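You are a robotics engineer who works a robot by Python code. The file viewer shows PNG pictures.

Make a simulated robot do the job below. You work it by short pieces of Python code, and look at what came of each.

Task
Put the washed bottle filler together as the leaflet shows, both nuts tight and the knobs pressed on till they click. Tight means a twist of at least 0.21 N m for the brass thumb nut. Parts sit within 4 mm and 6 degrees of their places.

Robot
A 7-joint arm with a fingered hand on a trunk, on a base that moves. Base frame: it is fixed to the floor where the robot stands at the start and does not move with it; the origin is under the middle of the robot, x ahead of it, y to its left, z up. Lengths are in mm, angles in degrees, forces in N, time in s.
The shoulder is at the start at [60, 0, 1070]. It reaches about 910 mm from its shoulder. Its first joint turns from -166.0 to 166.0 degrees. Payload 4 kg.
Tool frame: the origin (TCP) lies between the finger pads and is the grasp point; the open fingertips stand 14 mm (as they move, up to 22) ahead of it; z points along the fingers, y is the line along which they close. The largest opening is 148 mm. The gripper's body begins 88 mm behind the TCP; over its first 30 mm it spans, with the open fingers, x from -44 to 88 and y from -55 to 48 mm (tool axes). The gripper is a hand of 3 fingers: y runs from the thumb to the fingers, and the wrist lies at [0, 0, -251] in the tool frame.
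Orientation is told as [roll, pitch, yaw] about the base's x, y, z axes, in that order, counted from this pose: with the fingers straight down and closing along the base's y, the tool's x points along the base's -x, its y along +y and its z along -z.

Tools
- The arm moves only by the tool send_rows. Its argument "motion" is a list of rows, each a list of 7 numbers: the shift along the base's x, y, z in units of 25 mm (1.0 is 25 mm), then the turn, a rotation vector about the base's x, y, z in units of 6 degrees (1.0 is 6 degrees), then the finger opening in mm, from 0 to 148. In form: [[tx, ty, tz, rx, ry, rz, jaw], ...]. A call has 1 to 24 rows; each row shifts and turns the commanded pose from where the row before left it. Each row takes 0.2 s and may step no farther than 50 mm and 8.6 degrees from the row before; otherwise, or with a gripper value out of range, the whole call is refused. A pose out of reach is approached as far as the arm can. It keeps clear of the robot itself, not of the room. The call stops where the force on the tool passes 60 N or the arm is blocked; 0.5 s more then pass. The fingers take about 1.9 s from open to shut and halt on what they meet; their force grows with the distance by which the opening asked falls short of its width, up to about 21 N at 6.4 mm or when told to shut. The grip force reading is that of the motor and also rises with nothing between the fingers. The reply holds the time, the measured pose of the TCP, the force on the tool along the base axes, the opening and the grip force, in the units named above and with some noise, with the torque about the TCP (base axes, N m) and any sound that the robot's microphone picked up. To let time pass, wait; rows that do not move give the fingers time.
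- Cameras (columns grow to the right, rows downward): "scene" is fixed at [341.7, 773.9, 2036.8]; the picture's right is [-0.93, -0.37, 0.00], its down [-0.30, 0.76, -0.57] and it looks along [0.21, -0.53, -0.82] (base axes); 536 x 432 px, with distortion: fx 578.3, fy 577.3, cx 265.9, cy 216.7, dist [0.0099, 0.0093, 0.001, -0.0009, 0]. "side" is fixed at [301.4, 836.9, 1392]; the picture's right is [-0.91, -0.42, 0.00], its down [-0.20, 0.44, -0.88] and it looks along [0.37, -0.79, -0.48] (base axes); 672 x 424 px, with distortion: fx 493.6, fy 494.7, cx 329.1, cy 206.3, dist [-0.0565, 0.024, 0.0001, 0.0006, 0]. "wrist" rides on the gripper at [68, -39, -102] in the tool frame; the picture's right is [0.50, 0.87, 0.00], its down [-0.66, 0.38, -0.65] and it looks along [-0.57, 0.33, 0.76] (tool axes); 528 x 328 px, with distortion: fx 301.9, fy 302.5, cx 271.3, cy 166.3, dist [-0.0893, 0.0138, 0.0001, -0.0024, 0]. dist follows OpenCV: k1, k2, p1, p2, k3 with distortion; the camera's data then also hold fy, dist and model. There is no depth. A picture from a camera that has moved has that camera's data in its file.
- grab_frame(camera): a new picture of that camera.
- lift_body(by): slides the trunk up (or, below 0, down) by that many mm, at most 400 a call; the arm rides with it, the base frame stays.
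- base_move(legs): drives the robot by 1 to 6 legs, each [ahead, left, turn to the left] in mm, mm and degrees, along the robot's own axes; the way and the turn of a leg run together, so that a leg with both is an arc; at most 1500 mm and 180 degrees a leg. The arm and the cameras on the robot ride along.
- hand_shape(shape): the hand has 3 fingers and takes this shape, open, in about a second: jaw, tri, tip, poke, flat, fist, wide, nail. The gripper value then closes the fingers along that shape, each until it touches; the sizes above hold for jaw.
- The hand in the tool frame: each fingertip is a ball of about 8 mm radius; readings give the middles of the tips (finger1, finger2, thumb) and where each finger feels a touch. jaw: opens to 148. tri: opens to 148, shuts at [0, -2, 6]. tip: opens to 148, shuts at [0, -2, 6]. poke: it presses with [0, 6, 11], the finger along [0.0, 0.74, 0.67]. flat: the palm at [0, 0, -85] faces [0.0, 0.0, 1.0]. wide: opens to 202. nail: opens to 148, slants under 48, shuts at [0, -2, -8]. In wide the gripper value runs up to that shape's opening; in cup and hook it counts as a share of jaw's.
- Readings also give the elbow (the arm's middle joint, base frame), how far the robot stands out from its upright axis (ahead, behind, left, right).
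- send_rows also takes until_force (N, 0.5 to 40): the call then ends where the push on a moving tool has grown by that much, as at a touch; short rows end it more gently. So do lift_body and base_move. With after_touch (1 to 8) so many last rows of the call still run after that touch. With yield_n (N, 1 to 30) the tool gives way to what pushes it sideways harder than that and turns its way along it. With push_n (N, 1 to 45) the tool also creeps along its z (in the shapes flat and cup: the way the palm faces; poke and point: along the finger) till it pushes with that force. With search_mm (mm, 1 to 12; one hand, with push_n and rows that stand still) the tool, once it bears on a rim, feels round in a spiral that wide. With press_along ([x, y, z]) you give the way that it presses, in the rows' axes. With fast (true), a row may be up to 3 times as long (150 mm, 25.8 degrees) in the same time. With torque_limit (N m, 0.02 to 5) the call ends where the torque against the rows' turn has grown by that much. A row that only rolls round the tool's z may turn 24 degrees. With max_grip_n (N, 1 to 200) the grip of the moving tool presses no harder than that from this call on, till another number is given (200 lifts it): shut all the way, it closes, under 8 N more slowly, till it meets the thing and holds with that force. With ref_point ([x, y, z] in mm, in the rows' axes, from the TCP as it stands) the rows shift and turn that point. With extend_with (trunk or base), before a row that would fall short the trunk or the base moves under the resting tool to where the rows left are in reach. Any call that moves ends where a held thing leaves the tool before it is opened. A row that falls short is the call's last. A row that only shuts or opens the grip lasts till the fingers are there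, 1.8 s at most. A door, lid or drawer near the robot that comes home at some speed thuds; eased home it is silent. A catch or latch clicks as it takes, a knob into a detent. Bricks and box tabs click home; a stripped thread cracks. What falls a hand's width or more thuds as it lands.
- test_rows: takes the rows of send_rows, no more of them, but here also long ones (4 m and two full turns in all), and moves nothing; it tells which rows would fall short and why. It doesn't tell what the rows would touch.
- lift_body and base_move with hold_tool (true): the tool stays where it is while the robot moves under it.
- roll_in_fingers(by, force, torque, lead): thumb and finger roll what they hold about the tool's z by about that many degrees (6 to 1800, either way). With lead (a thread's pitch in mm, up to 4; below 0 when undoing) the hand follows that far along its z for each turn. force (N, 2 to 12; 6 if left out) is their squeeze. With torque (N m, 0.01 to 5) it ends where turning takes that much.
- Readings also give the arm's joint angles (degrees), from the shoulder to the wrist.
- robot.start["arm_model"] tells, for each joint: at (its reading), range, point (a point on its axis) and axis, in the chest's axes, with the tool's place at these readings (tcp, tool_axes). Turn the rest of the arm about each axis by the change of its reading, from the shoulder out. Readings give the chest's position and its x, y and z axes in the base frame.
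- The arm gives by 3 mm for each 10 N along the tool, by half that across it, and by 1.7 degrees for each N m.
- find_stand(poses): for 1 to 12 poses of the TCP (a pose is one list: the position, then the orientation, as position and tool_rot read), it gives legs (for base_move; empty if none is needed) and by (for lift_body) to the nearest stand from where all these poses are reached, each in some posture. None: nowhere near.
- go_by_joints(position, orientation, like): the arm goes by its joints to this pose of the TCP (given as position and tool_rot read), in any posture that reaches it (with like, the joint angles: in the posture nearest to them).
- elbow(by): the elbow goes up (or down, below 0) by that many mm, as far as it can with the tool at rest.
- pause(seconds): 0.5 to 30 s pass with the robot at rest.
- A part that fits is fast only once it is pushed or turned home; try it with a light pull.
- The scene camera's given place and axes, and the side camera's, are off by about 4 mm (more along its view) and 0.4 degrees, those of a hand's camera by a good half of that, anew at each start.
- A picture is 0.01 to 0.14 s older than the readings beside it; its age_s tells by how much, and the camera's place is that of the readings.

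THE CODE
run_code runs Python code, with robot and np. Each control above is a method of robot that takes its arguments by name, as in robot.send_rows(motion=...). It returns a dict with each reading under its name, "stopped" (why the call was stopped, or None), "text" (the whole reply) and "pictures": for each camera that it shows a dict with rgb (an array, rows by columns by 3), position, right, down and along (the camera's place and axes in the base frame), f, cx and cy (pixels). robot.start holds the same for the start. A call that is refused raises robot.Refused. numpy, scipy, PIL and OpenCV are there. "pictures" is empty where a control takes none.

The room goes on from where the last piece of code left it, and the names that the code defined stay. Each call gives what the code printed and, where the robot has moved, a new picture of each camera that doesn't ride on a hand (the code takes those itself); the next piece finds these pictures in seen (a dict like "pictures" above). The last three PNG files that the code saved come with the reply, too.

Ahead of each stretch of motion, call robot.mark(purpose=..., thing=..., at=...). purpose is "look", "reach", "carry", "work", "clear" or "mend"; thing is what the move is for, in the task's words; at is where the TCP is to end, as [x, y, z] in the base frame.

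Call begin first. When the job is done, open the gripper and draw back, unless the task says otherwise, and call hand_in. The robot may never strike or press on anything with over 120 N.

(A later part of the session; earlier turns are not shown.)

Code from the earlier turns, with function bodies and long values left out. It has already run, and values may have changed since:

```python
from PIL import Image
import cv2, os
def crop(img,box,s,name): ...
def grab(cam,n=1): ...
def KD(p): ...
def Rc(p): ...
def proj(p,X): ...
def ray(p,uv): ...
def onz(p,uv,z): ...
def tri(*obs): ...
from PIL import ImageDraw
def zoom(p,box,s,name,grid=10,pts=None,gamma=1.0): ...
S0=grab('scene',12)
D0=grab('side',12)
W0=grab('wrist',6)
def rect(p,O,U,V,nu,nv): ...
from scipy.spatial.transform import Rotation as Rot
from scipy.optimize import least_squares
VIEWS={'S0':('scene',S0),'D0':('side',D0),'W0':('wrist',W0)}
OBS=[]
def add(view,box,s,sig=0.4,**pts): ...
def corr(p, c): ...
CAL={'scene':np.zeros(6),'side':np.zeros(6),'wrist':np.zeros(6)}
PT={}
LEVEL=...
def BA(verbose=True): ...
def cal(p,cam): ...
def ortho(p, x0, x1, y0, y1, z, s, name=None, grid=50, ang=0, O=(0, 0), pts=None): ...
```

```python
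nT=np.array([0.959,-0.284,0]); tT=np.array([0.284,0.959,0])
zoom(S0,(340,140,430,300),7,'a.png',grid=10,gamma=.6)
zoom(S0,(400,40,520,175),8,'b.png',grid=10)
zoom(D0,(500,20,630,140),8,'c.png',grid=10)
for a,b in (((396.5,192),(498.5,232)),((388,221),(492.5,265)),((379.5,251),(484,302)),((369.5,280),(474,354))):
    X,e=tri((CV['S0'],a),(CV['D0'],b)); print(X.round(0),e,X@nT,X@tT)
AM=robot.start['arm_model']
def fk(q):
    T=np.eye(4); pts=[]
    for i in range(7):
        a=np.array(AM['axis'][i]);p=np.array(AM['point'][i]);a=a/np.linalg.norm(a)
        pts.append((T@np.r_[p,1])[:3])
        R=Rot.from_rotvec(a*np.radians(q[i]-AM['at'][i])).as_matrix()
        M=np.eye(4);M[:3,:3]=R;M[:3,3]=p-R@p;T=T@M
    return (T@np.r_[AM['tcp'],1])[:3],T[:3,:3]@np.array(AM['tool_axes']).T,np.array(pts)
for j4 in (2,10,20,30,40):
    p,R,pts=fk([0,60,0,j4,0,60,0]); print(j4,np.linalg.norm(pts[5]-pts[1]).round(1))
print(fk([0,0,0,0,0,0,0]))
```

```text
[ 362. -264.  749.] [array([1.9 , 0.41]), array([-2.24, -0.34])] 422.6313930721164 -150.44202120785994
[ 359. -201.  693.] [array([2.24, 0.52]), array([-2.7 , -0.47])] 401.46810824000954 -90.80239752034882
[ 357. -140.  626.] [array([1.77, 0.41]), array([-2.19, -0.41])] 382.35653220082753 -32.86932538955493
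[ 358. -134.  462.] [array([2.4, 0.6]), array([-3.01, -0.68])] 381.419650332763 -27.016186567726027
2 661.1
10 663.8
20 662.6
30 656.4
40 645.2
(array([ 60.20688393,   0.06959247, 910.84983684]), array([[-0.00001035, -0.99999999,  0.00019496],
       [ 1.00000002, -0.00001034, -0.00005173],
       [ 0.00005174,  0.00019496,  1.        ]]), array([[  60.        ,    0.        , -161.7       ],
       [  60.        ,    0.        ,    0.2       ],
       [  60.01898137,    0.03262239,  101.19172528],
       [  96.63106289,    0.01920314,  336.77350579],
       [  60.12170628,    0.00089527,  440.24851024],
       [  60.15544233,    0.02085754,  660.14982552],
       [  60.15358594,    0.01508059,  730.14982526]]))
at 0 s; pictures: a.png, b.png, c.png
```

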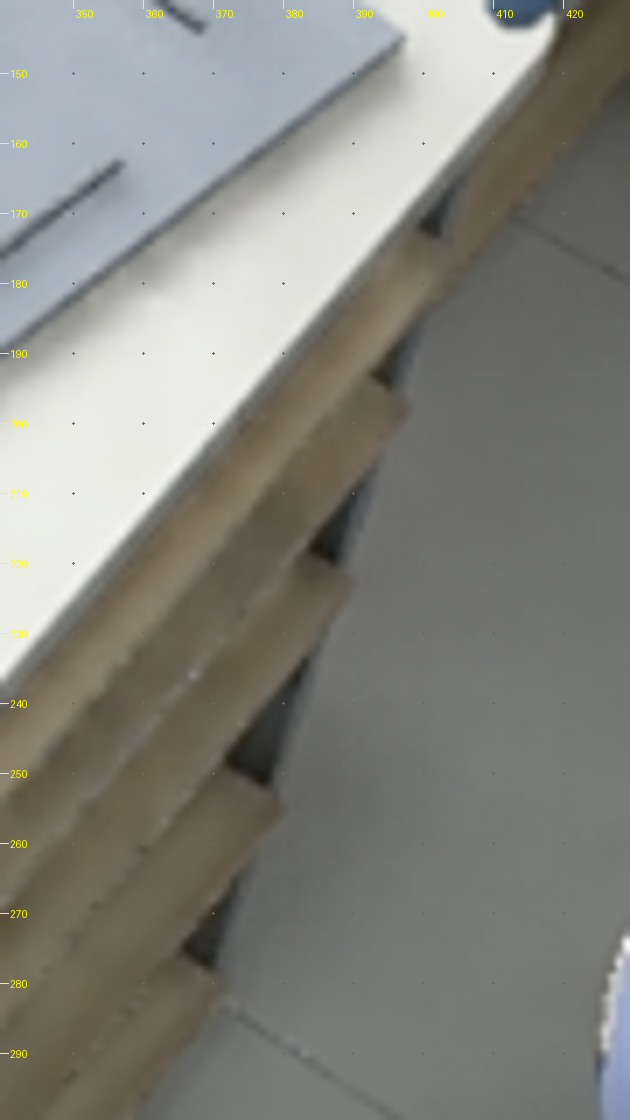

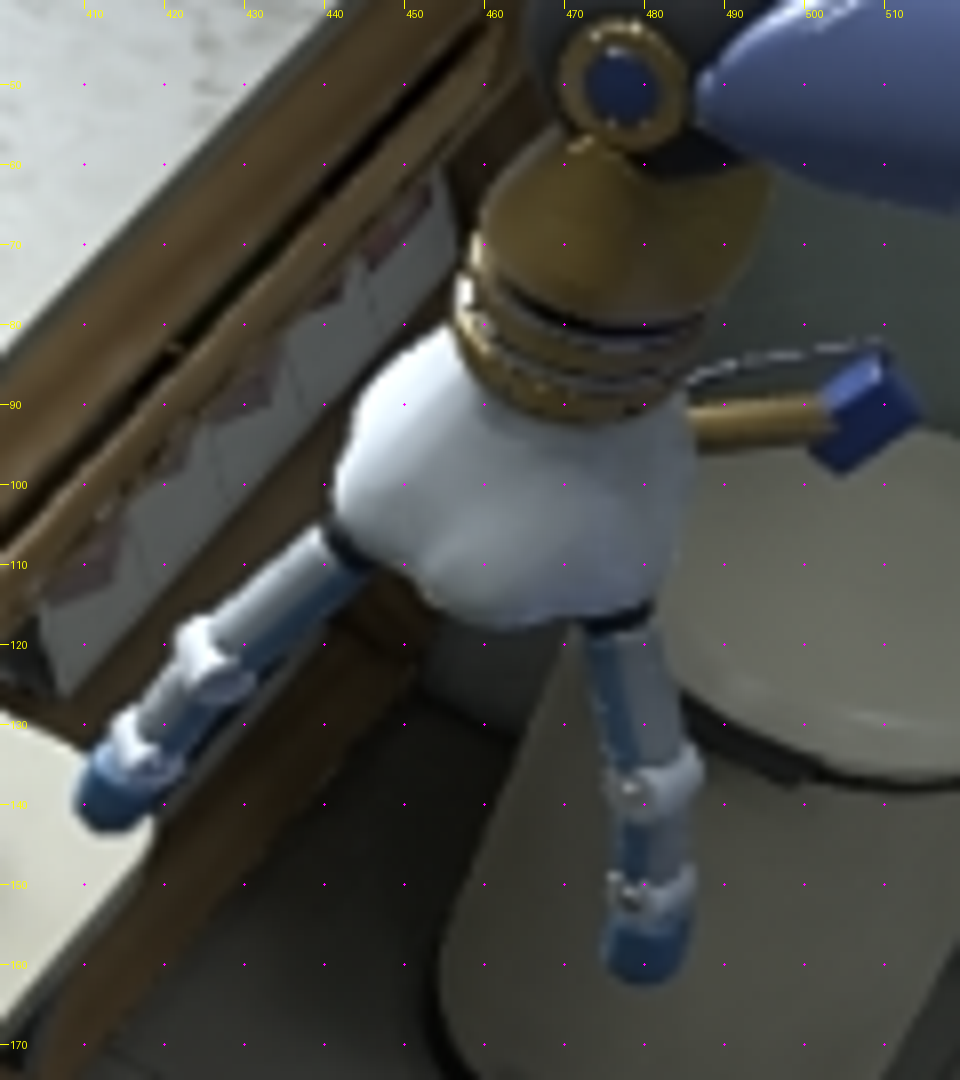

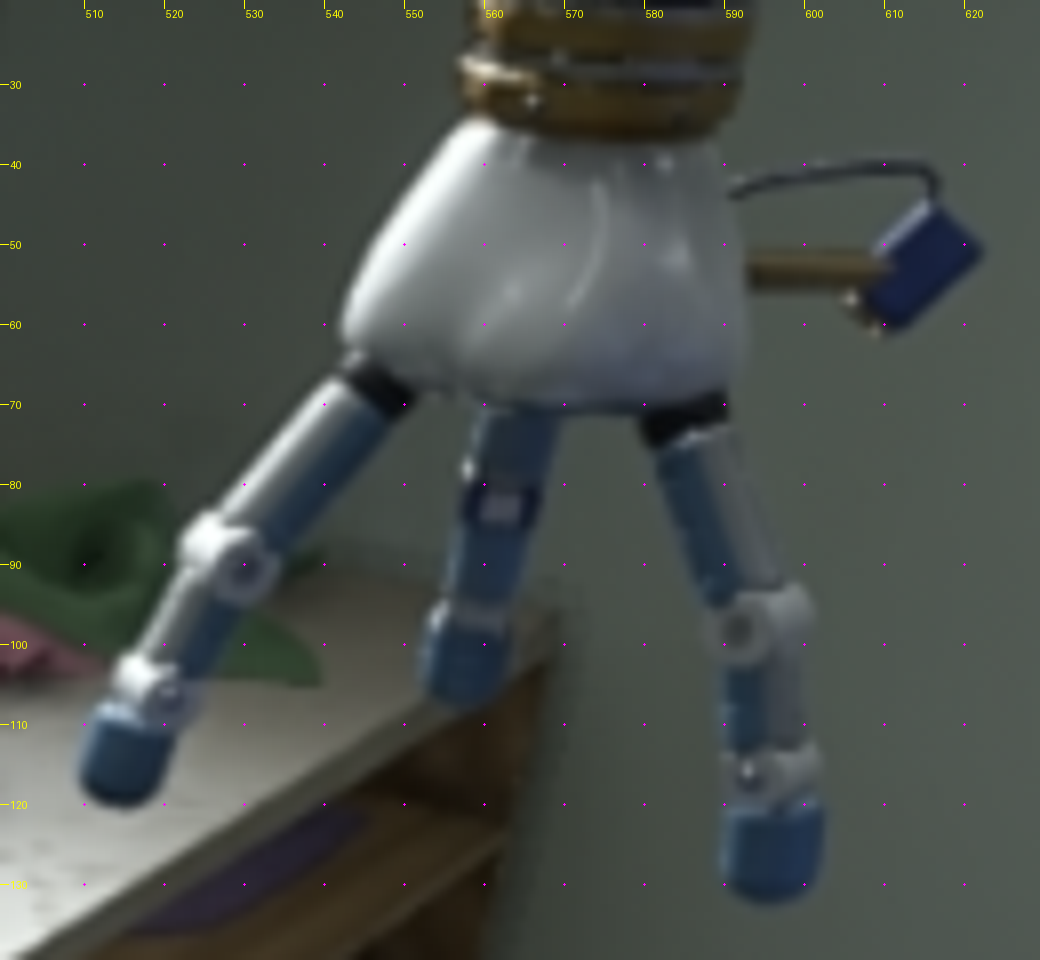

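```python
for a,b in zip([(403.5,176),(398,197.5),(390,222),(380,254),(371,281)],[(498.5,232),(492.5,265),(484,302),(474,354),(465,394)]):
    X,e=tri((CV['S0'],a),(CV['D0'],b)); print(X.round(0),e,(X@nT).round(),(X@tT).round())
R0=np.diag([-1.,1,-1])
def Rtool(rpy): return Rot.from_euler('xyz',rpy,degrees=True).as_matrix()@R0
def totool(r,X): return (np.array(X)-r['position'])@Rtool(r['tool_rot'])
st=robot.start
def z2p(box,s,xy): return np.array([box[0]+xy[0]/s-.5,box[1]+xy[1]/s-.5])
for nm,a,b in (('f2tip',(108,795),(120,765)),('f2dip',(143,755),(153,692)),('f2pip',(213,668),(228,555)),('f2base',(347,547),(378,388)),('f1tip',(645,945),(773,862)),('f1dip',(650,885),(772,768)),('f1pip',(655,780),(760,622)),('f1base',(617,620),(685,418)),('cam',(862,410),(922,268))):
    X,e=tri((CV['S0'],z2p((400,40),8,a)),(CV['D0'],z2p((500,20),8,b))); t=totool(st,X); print(nm,t.round(1),np.hypot(*t[:2]).round(1),e)
print(proj(CV['W0'],[np.array(st['position'])+Rtool(st['tool_rot'])@np.array(f) for f in st['fingertips']]))
for n in PT: print(n,(PT[n]@nT).round(),(PT[n]@tT).round(),end='; ')
```

```text
[ 364. -389.  677.] [array([0.25, 0.05]), array([-0.28, -0.04])] 460.0 -269.0
[ 362. -393.  564.] [array([-0.09, -0.02]), array([0.1 , 0.02])] 459.0 -274.0
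[ 364. -388.  432.] [array([-0.32, -0.06]), array([0.37, 0.06])] 459.0 -269.0
[ 363. -396.  211.] [array([-0.05, -0.01]), array([0.06, 0.01])] 461.0 -277.0
[ 365. -365.   56.] [array([0.09, 0.02]), array([-0.11, -0.02])] 453.0 -247.0
f2tip [-77.7  36.2   7.5] 85.7 [array([0.11, 0.02]), array([-0.13, -0.01])]
f2dip [-72.4  37.2 -11.9] 81.4 [array([-0.19, -0.03]), array([0.22, 0.01])]
f2pip [-61.7  33.  -45.9] 69.9 [array([-0.13, -0.02]), array([0.15, 0.01])]
f2base [-37.5  17.5 -84.9] 41.4 [array([0.44, 0.09]), array([-0.51, -0.02])]
f1tip [70.  34.5  9.2] 78.1 [array([0.08, 0.02]), array([-0.1 , -0.01])]
f1dip [ 64.7  34.1 -12.6] 73.2 [array([0.08, 0.02]), array([-0.1 , -0.01])]
f1pip [ 55.2  28.3 -44.2] 62.0 [array([-0.06, -0.02]), array([0.08, 0.01])]
f1base [ 30.7  19.5 -86. ] 36.3 [array([-0.42, -0.1 ]), array([0.51, 0.03])]
cam [  75.   -52.3 -110.8] 91.5 [array([0.41, 0.1 ]), array([-0.48, -0.02])]
[[462.95291591  54.15983097]
 [271.78290824 248.75785918]
 [ 81.25517024  53.91626307]]
bFL 721.0 102.0; bNL 554.0 130.0; bNR 492.0 -236.0; barh1 647.0 190.0; barh2 649.0 362.0; ear1 851.0 300.0; ear2 855.0 623.0; gr1 663.0 413.0; gr3 575.0 646.0; gr4 667.0 645.0; knobA 520.0 187.0; knobB 600.0 222.0; knobC 819.0 181.0; lid2 676.0 405.0; lid3 679.0 647.0; lid4 790.0 645.0; lidh1 732.0 454.0; lidh2 733.0 525.0; lidh3 734.0 596.0; mat1 485.0 159.0; mat2 492.0 651.0; mat3 915.0 645.0; noz1 525.0 513.0; noz2 526.0 568.0; noz3 526.0 622.0; nutA 537.0 253.0; nutB 537.0 313.0; pinR 662.0 -167.0; postL 634.0 92.0; postR 581.0 -227.0; ringA 593.0 335.0; ringB 594.0 383.0; ringC 827.0 254.0; rod1 523.0 349.0; rod2 524.0 404.0; rod3 524.0 458.0; slvA 859.0 182.0; slvB 861.0 241.0; tk1 906.0 341.0; tk2 795.0 343.0; tk3 799.0 583.0; tk4 910.0 581.0; tr1 777.0 156.0; tr3 680.0 399.0;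 tr4 781.0 396.0;
at 0 s; pictures: none, as the robot has not moved
```

```python
ps=np.array([robot.grab_frame(camera='wrist')['pictures']['wrist']['position'] for i in range(6)]); print(ps.std(0),ps.mean(0))
d=(155*nT+245*tT)[:2]; th=np.radians(-16.5)
V=np.array([[np.sin(th)/th,-(1-np.cos(th))/th],[(1-np.cos(th))/th,np.sin(th)/th]])
u=np.linalg.solve(V,d); print(d,u)
robot.mark(purpose='reach',thing='drip tray',at=[437,-80,1162])
r=robot.lift_body(by=75); print(r['text'])
r=robot.base_move(legs=[[float(u[0]),float(u[1]),-16.5]]); print(r['text'])
LAST=r
W1=grab('wrist',6); zoom(W1,(0,0,528,328),2.4,'a.png',grid=20)
```

```text
[0. 0. 0.] [ 218.5 -231.7 1188.9]
[218.225 190.935] [189.22209028 221.03576352]
t: 1.4
position: [286.7, -193.0, 1161.5]
tool_rot: [0.0, 0.0, -0.1]
ft_force: [-0.7, -0.4, -0.5]
torque: [-0.04, 0.01, -0.01]
grip_width: 148.0
grasp_force: 0.1
shape: jaw
fingertips: [[71.2, 41.2, 5.9], [-71.0, 40.8, 5.5], [-0.8, -82.2, 6.6]]
joint angles: [-30.4, -21.3, -56.0, 118.4, -18.2, 74.7, -108.7]
elbow: [-10.9, -78.4, 1461.6]
trunk travel left (down, up): [-580.0, 10.0]
robot x, y, heading: [-4.2, 1.8, 0.2]
stands out: [369.0, 285.0, 316.0, 283.0]
chest position: [0.3, 0.6, 1142.7]
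chest axes: [[1.0, 0.0, 0.0], [0.0, 1.0, 0.0], [0.0, 0.0, 1.0]]
t: 3.6
position: [441.2, -76.6, 1161.4]
tool_rot: [0.0, 0.0, -16.4]
ft_force: [-0.5, 0.2, 0.1]
torque: [0.0, -0.01, 0.04]
grip_width: 148.0
grasp_force: 0.0
shape: jaw
fingertips: [[71.2, 41.2, 5.9], [-71.0, 40.8, 5.5], [-0.8, -82.2, 6.6]]
joint angles: [-30.4, -21.4, -55.9, 118.3, -18.2, 74.8, -108.7]
elbow: [185.0, 115.5, 1464.2]
trunk travel left (down, up): [-578.0, 12.0]
robot x, y, heading: [219.7, 184.9, -16.5]
stands out: [370.0, 335.0, 317.0, 310.0]
chest position: [219.5, 187.3, 1141.9]
chest axes: [[0.9594, -0.2821, -0.0004], [0.2821, 0.9594, -0.0004], [0.0004, 0.0002, 1.0]]
at 4 s; pictures: scene, side, a.png
```

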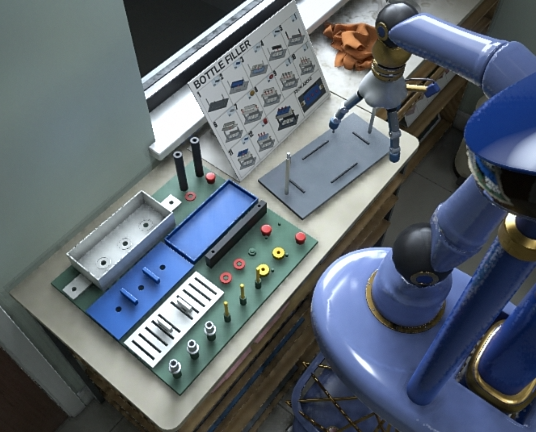

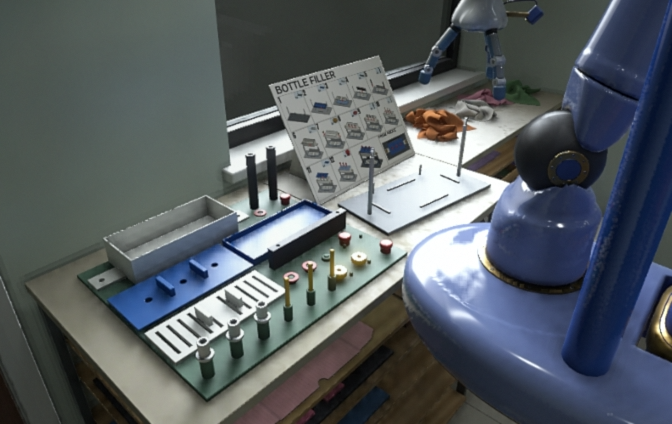

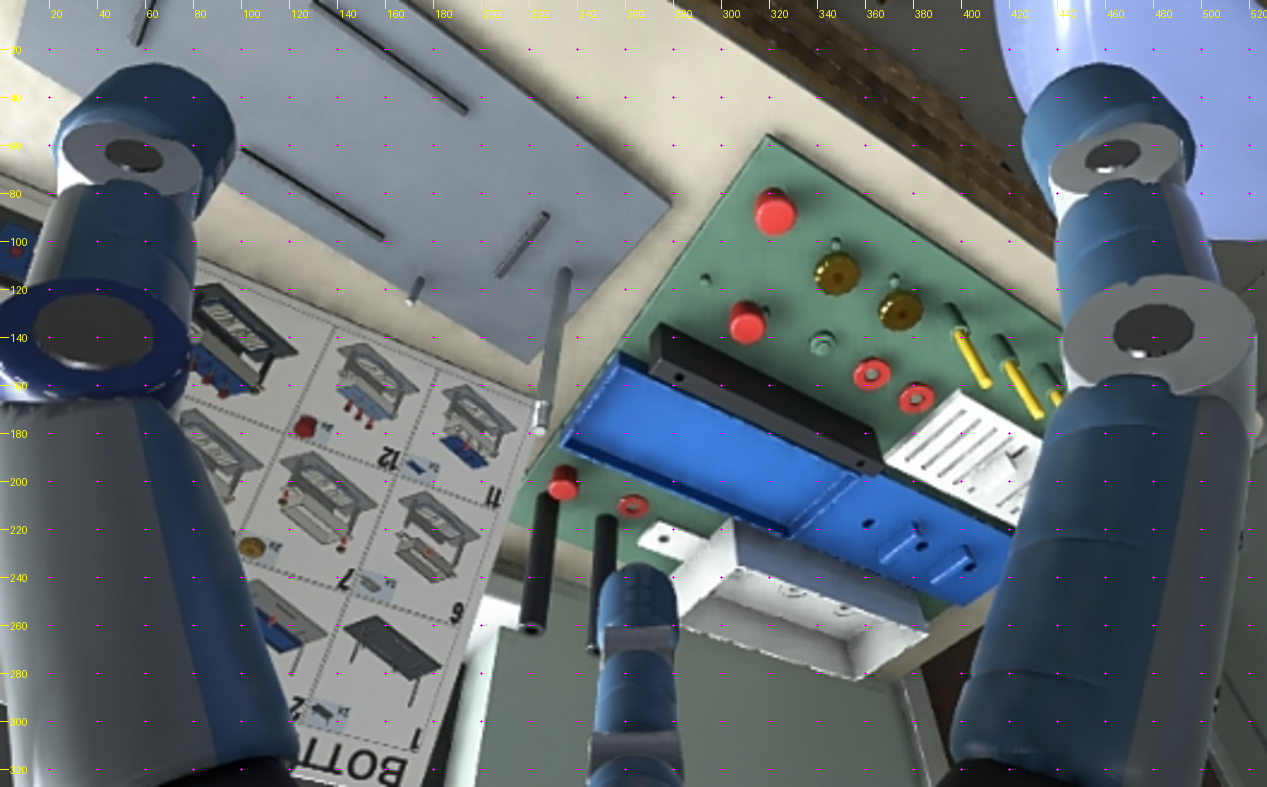

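```python
def pred(p,names=None,cam='wrist'):
    q=cal(p,cam); names=names or list(PT); return proj(q,np.array([PT[n] for n in names]))
zoom(W1,(270,45,450,205),7,'a.png',pts=pred(W1))
zoom(W1,(160,70,320,275),6,'b.png',pts=pred(W1))
im=zoom(W1,(60,100,230,328),5,None,grid=0).rotate(200,expand=True,resample=Image.BICUBIC); im.save('c.png')
```

```text
at 4 s; pictures: a.png, b.png, c.png
```

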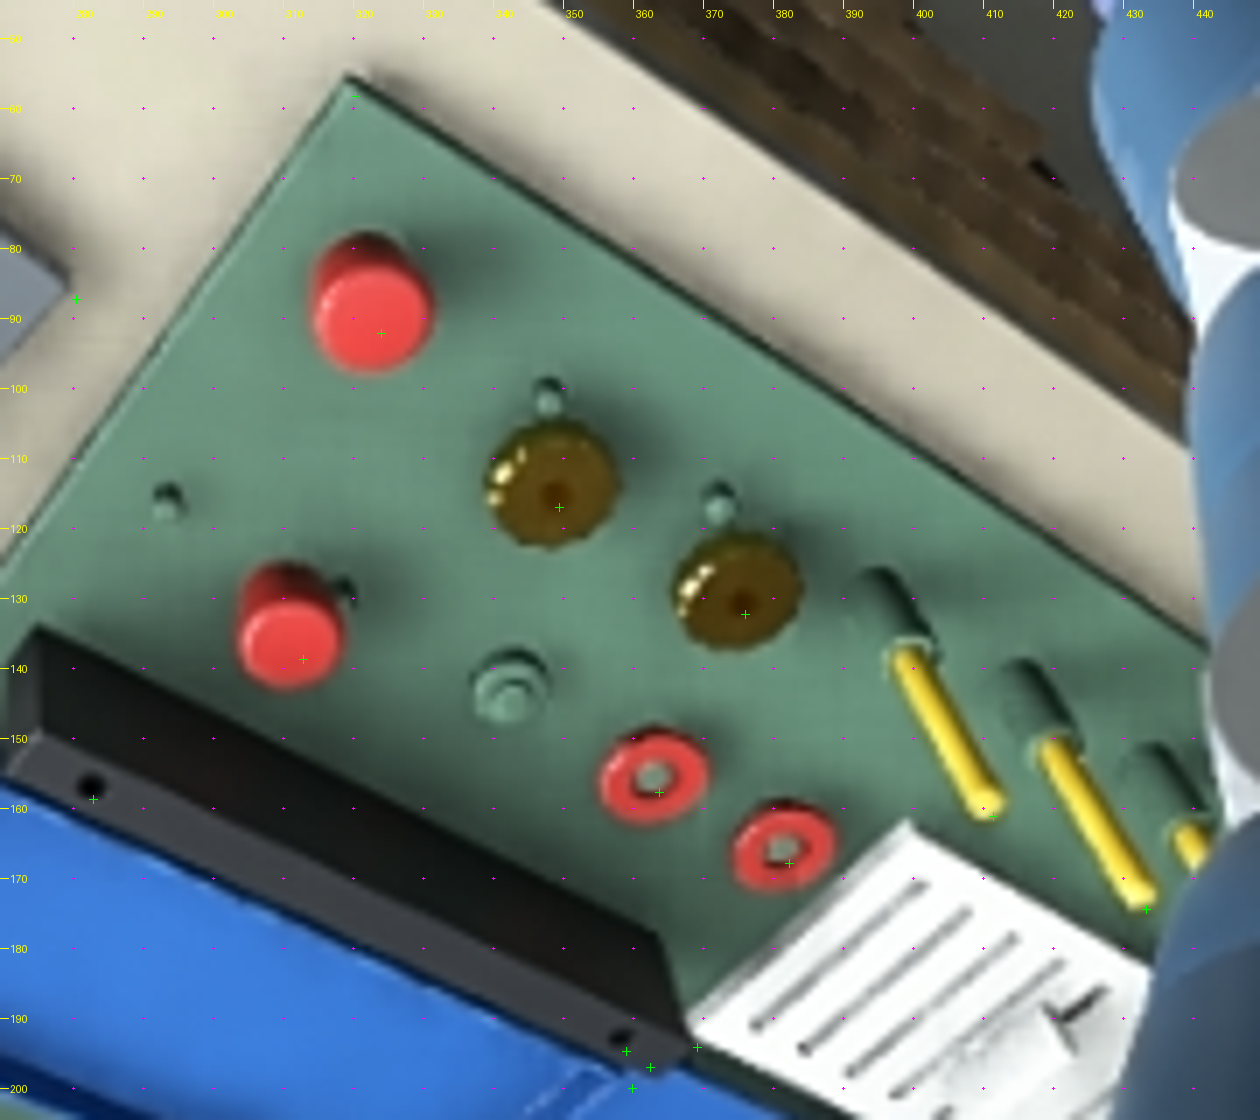

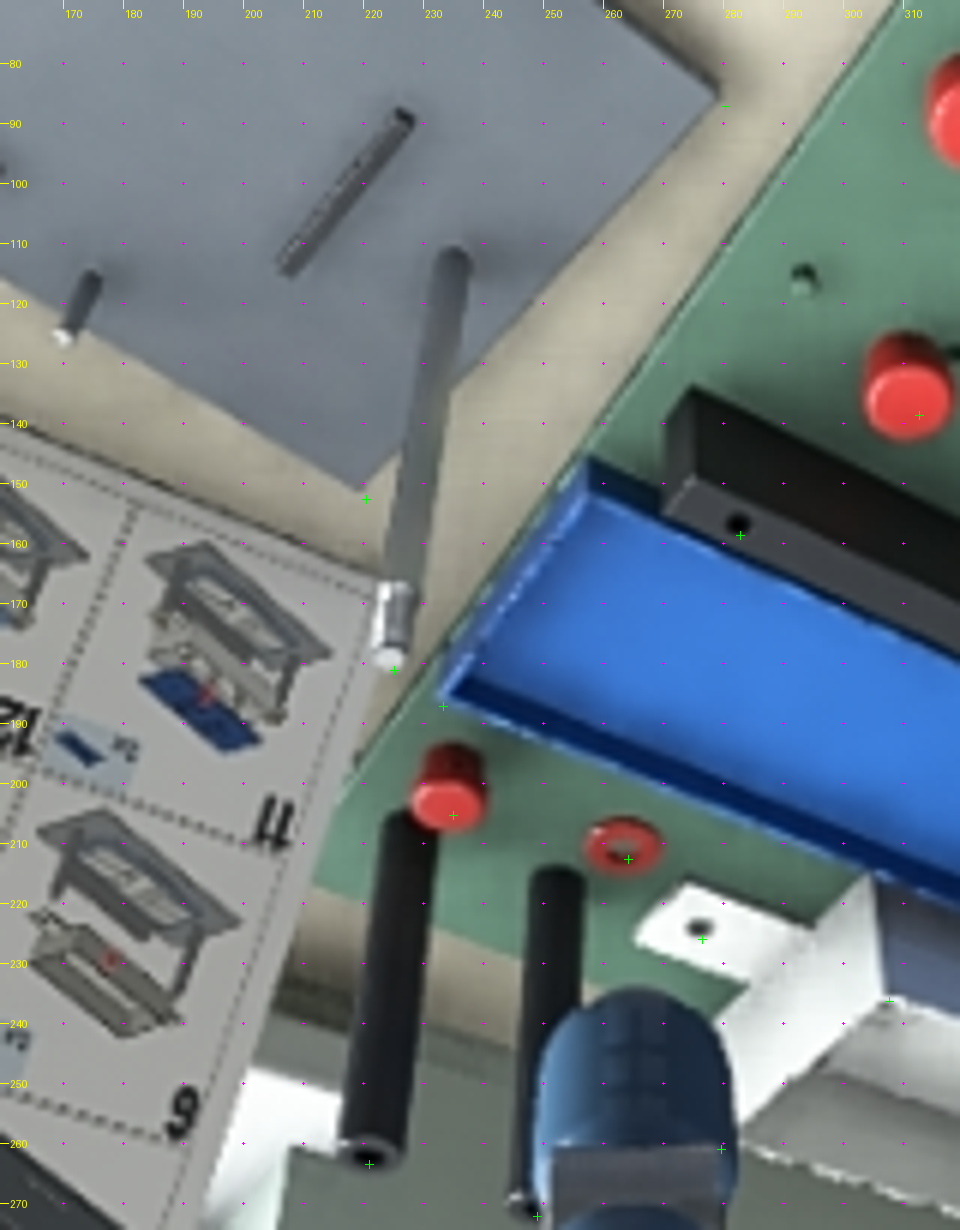

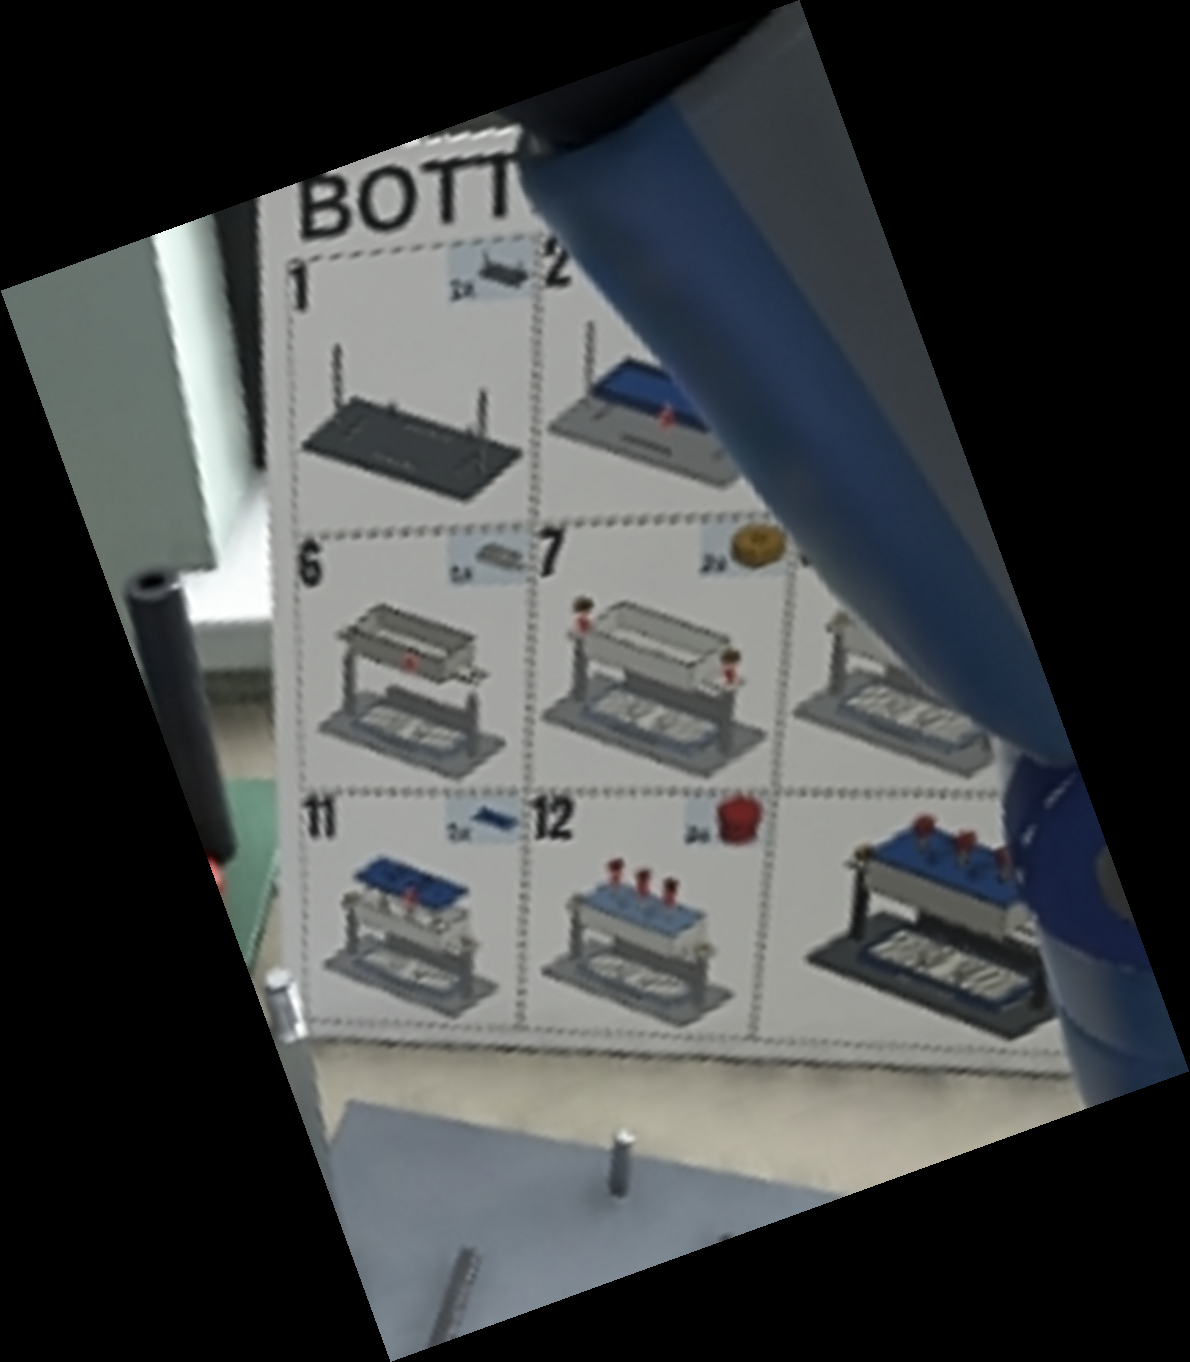

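```python
VIEWS['W1']=('wrist',W1)
add('W1',(270,45),7,knobA=(372,319),knobB=(291,643),nutA=(555,496),nutB=(742,603),ringA=(654,780),ringB=(783,851),rod1=(986,803),rod2=(1140,895),barh1=(91,787),barh2=(622,1038),mat1=(347,80),gr1=(688,1027))
add('W1',(160,70),6,bNL=(720,96),bFL=(360,490),postL=(389,659),pinL=(63,337),tr1=(438,696),tr2=(587,489),knobC=(448,805),ringC=(623,849),ear1=(699,928),slvA=(369,1156),tk2=(884,1000))
add('S0',(155,130),8,tr2=(826,548)); add('W0',(0,0),2,sig=.7,pinL=(331,435)); add('D0',(330,110),7,sig=.7,pinL=(304,514))
LEVEL[11].append('tr2'); LEVEL.append(['pinL','pinR'])
VSIG={'W0':np.array([2,2,2,.15,.15,.15])}
def BA(verbose=True):
    cnt={}
    for o in OBS: cnt[o[1]]=cnt.get(o[1],0)+1
    names=sorted(n for n in cnt if cnt[n]>1)
    ob=[o for o in OBS if o[1] in names]
    vs=sorted({o[0] for o in ob}); wv=[v for v in vs if VIEWS[v][0]=='wrist']
    x0=np.r_[CAL['scene'],CAL['side'],CAL['wrist'],np.zeros(6*len(wv)),np.concatenate([PT[n] if n in PT else tri(*[(cal(VIEWS[o[0]][1],VIEWS[o[0]][0]),o[2]) for o in ob if o[1]==n])[0] for n in names])]
    n0=18+6*len(wv); idx={n:i for i,n in enumerate(names)}
    byv={v:([idx[o[1]] for o in ob if o[0]==v],np.array([o[2] for o in ob if o[0]==v]),np.array([o[3] for o in ob if o[0]==v])) for v in vs}
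    vsig=np.concatenate([VSIG.get(v,np.array([.35,.35,.35,.06,.06,.06])) for v in wv])
    def cams(x):
        c={'scene':x[:6],'side':x[6:12],'wrist':x[12:18]}
        return {v:corr(VIEWS[v][1],c[VIEWS[v][0]]+(x[18+6*wv.index(v):24+6*wv.index(v)] if v in wv else 0)) for v in vs}
    def f(x):
        X=x[n0:].reshape(-1,3); C=cams(x); r=[]
        for v in vs:
            i,uv,sg=byv[v]; r.append(((proj(C[v],X[i])-uv)/sg[:,None]).ravel())
        r+= [x[:6]/[3,3,5,.3,.3,.3],x[6:12]/[3,3,5,.3,.3,.3],x[12:18]/[1.7,1.7,2.5,.2,.2,.2],x[18:n0]/vsig]
        for g in LEVEL:
            z=X[[idx[n] for n in g if n in idx],2]
            if len(z)>1: r.append((z-z.mean())/0.2)
        return np.concatenate(r)
    s=least_squares(f,x0,loss='soft_l1',f_scale=1.5,x_scale='jac',max_nfev=25)
    x=s.x; CAL['scene'],CAL['side'],CAL['wrist']=x[:6].copy(),x[6:12].copy(),x[12:18].copy()
    for n in names: PT[n]=x[n0:].reshape(-1,3)[idx[n]].copy()
    C=cams(x); globals()['CV']=C
    if verbose:
        print({k:v.round(2) for k,v in CAL.items()},'cost',round(s.cost,1),'n',len(ob))
        for i,v in enumerate(wv): print(v,x[18+6*i:24+6*i].round(2),end='; ')
        print()
        for o in ob:
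            e=proj(C[o[0]],PT[o[1]])[0]-o[2]
            if np.hypot(*e)>2.5*o[3]: print('out',o[0],o[1],e.round(2))
    return names
def show(*ns):
    for n in ns or sorted(PT): print(n,PT[n].round(1),end='; ')
    print()
BA(); show()
from scipy.spatial.transform import Slerp
def Ry(yaw): return Rtool([0,0,yaw])
STATE={'r':LAST,'jaw':148.}
def cur(): r=STATE['r']; return np.array(r['position'],float),Rtool(r['tool_rot'])
def plan(wps,start=None,blend=30,acc=14):
    # wps: (pos, R or yaw or None, jaw or None, mm per row)
    p0,Rp=start or cur(); P=[p0];Rs=[Rp];J=[STATE['jaw']];Vv=[]
    for p,R,j,v in wps:
        P.append(np.array(p,float)); Rs.append(Rs[-1] if R is None else (Ry(R) if np.isscalar(R) else R)); J.append(J[-1] if j is None else j); Vv.append(v)
    n=len(Vv); dense=[]
    rv=[Rot.from_matrix(Rs[i+1]@Rs[i].T).as_rotvec() for i in range(n)]
    L=[max(np.linalg.norm(P[i+1]-P[i]),1e-6) for i in range(n)]
    bl=blend if not np.isscalar(blend) else [blend]*(n-1)
    def seg(i,s): return P[i]+(P[i+1]-P[i])*s
    for i in range(n):
        N=int(max(L[i]/0.5,np.degrees(np.linalg.norm(rv[i]))/0.1,8))
        for s in np.linspace(0,1,N+1)[(1 if i else 0):]:
            p=seg(i,s); d=s*L[i]
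            for k,dd in ((i,d),(i+1,d-L[i])):
                if 0<k<n:
                    b=min(bl[k-1],L[k-1]/2,L[k]/2)
                    if abs(dd)<b and b>0.1:
                        t=(dd+b)/(2*b); A=seg(k-1,1-b/L[k-1]); B=seg(k,b/L[k]); p=(1-t)**2*A+2*t*(1-t)*P[k]+t*t*B
            dense.append((p,i,s))
    Pd=np.array([d[0] for d in dense]); ii=np.array([d[1] for d in dense]); ss=np.array([d[2] for d in dense]); uu=ii+ss
    ang=np.array([np.degrees(np.linalg.norm(r)) for r in rv]); ds=np.linalg.norm(np.diff(Pd,axis=0),axis=1); da=np.diff(uu)*ang[ii[1:]]
    de=np.maximum(np.maximum(ds,da*48/8.2),1e-6)
    vmax=np.minimum(np.array(Vv,float)[ii[1:]]*de/np.maximum(ds,1e-9),47.)
    v=vmax.copy(); v[0]=min(v[0],acc*.6); v[-1]=min(v[-1],acc*.4)
    for k in range(1,len(v)): v[k]=min(v[k],np.sqrt(v[k-1]**2+2*acc*de[k]))
    for k in range(len(v)-2,-1,-1): v[k]=min(v[k],np.sqrt(v[k+1]**2+2*acc*de[k]))
    T=np.r_[0,np.cumsum(de/v)]; N=max(1,int(np.ceil(T[-1]-1e-6))); rows=[]; pp=p0; RR=Rp
    for t in np.linspace(0,T[-1],N+1)[1:]:
        p=np.array([np.interp(t,T,Pd[:,k]) for k in range(3)]); u=np.interp(t,T,uu); i=min(int(u),n-1); s=u-i
        R=Rot.from_rotvec(rv[i]*s).as_matrix()@Rs[i]; j=J[i]+(J[i+1]-J[i])*s
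        rows.append([*((p-pp)/25),*(np.degrees(Rot.from_matrix(R@RR.T).as_rotvec())/6),j]); pp=p;RR=R
    return [[float(a) for a in r] for r in rows]
def brief(r):
    print('t',r['t'],'pos',r['position'],'rot',r['tool_rot'],'F',r['ft_force'],'T',r['torque'],'w',r['grip_width'],'gf',r['grasp_force'],'STOP '+str(r['stopped']) if r['stopped'] else '')
    known=('t:','position','tool_rot','ft_force','torque','grip_width','grasp_force','shape','fingertips','joint angles','elbow','trunk travel','robot x','stands out','chest')
    for l in r['text'].split('\n'):
        if not l.startswith(known): print('   |',l)
def send(rows,**kw):
    for k in range(0,len(rows),24):
        r=robot.send_rows(motion=rows[k:k+24],**kw); STATE['r']=r; STATE['jaw']=rows[k:k+24][-1][6]; brief(r)
        if r['stopped']: break
    return r
def go(wps,blend=30,acc=14,test=False,**kw):
    rows=plan(wps,blend=blend,acc=acc)
    if test: print(len(rows),robot.test_rows(motion=rows[:24])['text']); return
    return send(rows,**kw)
def mark(purpose,thing,at): robot.mark(purpose=purpose,thing=thing,at=[float(round(a,1)) for a in at])
def wshot(name,n=4):
    p=grab('wrist',n); p['r']=STATE['r']; VIEWS[name]=('wrist',p); return p
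def az(a): return np.array([np.cos(np.radians(a)),np.sin(np.radians(a)),0.])
Z=np.array([0,0,1.])
trc=np.mean([PT['tr%d'%i] for i in (1,2,3,4)],0); uT=(PT['tr4']-PT['tr1']+PT['tr3']-PT['tr2'])/2; print(trc,np.linalg.norm(uT),np.degrees(np.arctan2(uT[1],uT[0])),np.linalg.norm(PT['tr1']-PT['tr2']),np.linalg.norm(PT['tr3']-PT['tr4']))
go([((600,10,1090),-70,None,47),((765,62,950),-107.3,None,47)],blend=80,test=True)
```

```text
{'scene': array([-0.6 ,  0.33,  0.8 , -0.09, -0.07,  0.05]), 'side': array([ 0.47,  0.65,  2.77, -0.19, -0.04, -0.05]), 'wrist': array([ 0.44,  0.1 , -1.19, -0.02,  0.18,  0.19])} cost 24.2 n 133
W0 [-0.75 -1.37 -1.05  0.17 -0.01 -0.01]; W1 [ 0.04  0.04  0.01 -0.02  0.01  0.02]; 
out W1 tk2 [ 0.11 -1.07]
bFL [ 718.3 -107.4  824.6]; bNL [566.6 -32.9 824.6]; bNR [ 403.4 -366.4  824.6]; barh1 [672.2  -1.5 866.9]; barh2 [723.5 161.9 866.9]; ear1 [899.   45.1 826.8]; ear2 [995.5 353.5 826.8]; gr1 [751.3 205.6 828.4]; gr3 [733.4 454.6 828.4]; gr4 [821.1 427.2 828.4]; knobA [550.   30.6 842.8]; knobB [636.5  40.9 842.9]; knobC [834.5 -60.4 842.2]; lid2 [761.2 195.5 830.6]; lid3 [833.1 426.4 830.6]; lid4 [938.5 393.4 830.5]; lidh1 [829.5 226.6 830.6]; lidh2 [850.5 294.  830.6]; lidh3 [871.3 361.9 830.6]; mat1 [508.8  13.9 819.1]; mat2 [655.6 483.6 819.1]; mat3 [1058.7  357.6  819.2]; noz1 [647.6 342.1 888.3]; noz2 [663.8 394.2 888.3]; noz3 [679.9 446.1 888.3]; nutA [585.1  89.6 836.3]; nutB [602.3 146.9 836.3]; pinL [ 661.5 -191.4  852.7]; pinR [ 585.4 -346.8  852.7]; postL [632.1 -92.3 985.5]; postR [ 490.5 -383.   985.5]; ringA [662.1 151.7 832.2]; ringB [676.6 197.8 832.1]; ringC [862.9   7.5 824.7]; rod1 [598.8 185.9 906.6]; rod2 [615.3 237.8 906.6]; rod3 [631.4 289.7 906.5]; slvA [872.9 -69.6 956.8]; slvB [891.4 -12.9 956.8]; tk1 [962.9  69.  877. ]; tk2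 [858.1 102.  877. ]; tk3 [929.  331.6 877. ]; tk4 [1035.5  298.3  877. ]; tr1 [787.  -71.4 838.3]; tr2 [691.5 -41.6 838.3]; tr3 [763.8 188.8 838.3]; tr4 [859.2 157.4 838.3]; 
[775.3648573   58.31700215 838.31781872] 240.7275684190845 72.52591659929261 100.07903964410106 100.39419297630224
14 every row is in reach
fingertips at the last pose, as now bent (base frame): [[824.0, 117.0, 944.0], [782.0, -19.0, 944.0], [686.0, 85.0, 944.0]]
at 4 s; pictures: scene, side
```

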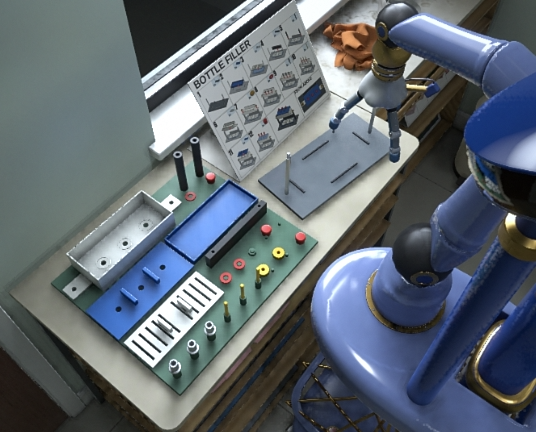

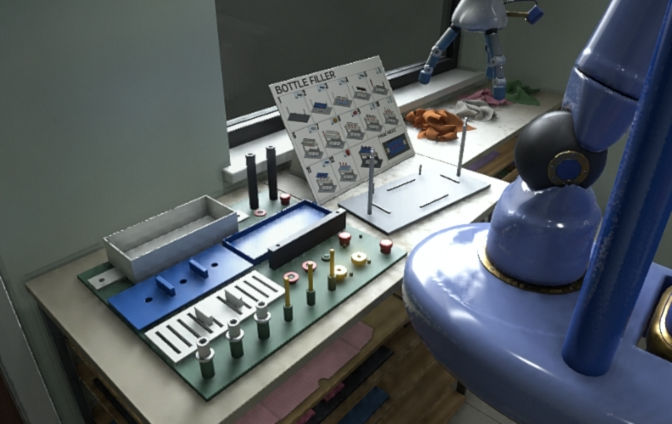

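```python
aT=72.5; uM=az(aT); mM=az(aT-90)
pH=trc*[1,1,0]+22*mM-32*uM+Z*900
mark('reach','drip tray',pH-Z*61)
r=go([((670,15,1050),-80,None,47),(pH+Z*40,aT-180,None,47),(pH,None,None,30)],blend=[80,25])
print(pH,r['joint angles'],r['trunk travel left (down, up)'])
W2=wshot('W2'); zoom(W2,(0,0,528,328),2.4,'a.png',grid=20,pts=pred(W2))
```

```text
t 7.1 pos [785.2, 19.0, 898.6] rot [0.0, -0.1, -107.7] F [0.7, -0.8, -0.9] T [0.01, -0.02, -0.02] w 148.0 gf 0.1 
   | joints allow a turn about the tool's z of: [210.0, -210.0]
[786.72404464  21.18253213 900.        ] [-26.7, 55.2, -42.1, 86.4, 42.1, 55.1, -26.7] [-578.0, 12.0]
at 7 s; pictures: scene, side, a.png
```

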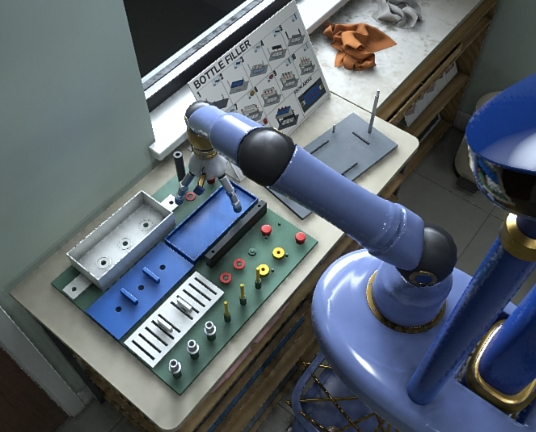

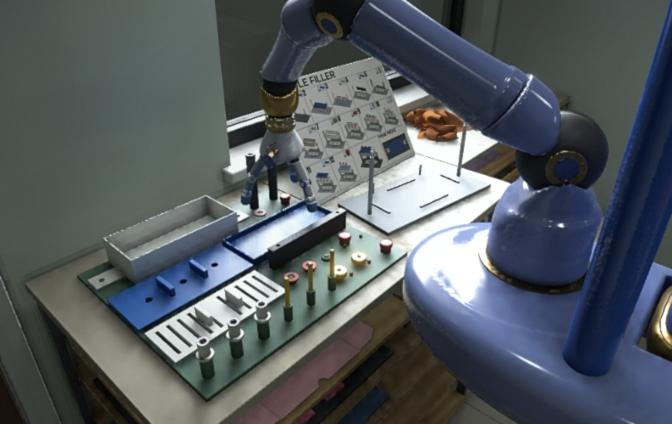

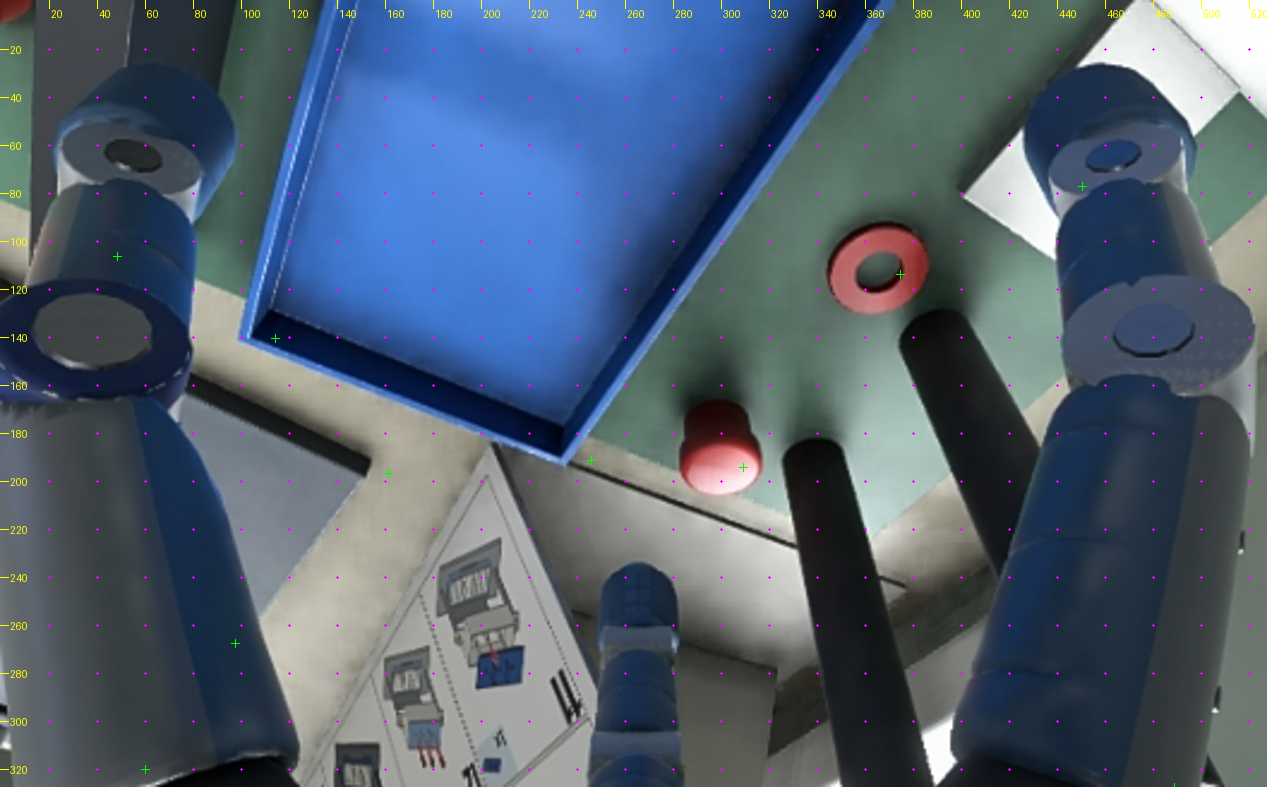

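```python
zoom(W2,(85,80,330,210),5,'a.png')
zoom(W1,(235,225,300,328),9,'b.png')
a=zoom(W1,(0,15,110,175),6,None); b=zoom(W1,(418,15,528,175),6,None)
im=Image.new('RGB',(1320,960)); im.paste(a,(0,0)); im.paste(b,(660,0)); im.save('c.png')
print(STATE['r']['text'])
```

```text
t: 7.1
position: [785.2, 19.0, 898.6]
tool_rot: [0.0, -0.1, -107.7]
ft_force: [0.7, -0.8, -0.9]
torque: [0.01, -0.02, -0.02]
grip_width: 148.0
grasp_force: 0.1
shape: jaw
fingertips: [[71.2, 41.2, 5.9], [-71.0, 40.8, 5.5], [-0.8, -82.2, 6.6]]
joint angles: [-26.7, 55.2, -42.1, 86.4, 42.1, 55.1, -26.7]
elbow: [569.8, 199.3, 1313.5]
joints allow a turn about the tool's z of: [210.0, -210.0]
trunk travel left (down, up): [-578.0, 12.0]
robot x, y, heading: [219.2, 184.6, -16.5]
stands out: [646.0, 335.0, 317.0, 310.0]
chest position: [219.6, 187.2, 1141.8]
chest axes: [[0.9595, -0.2818, 0.0], [0.2818, 0.9595, -0.0002], [0.0001, 0.0002, 1.0]]
at 7 s; pictures: a.png, b.png, c.png
```

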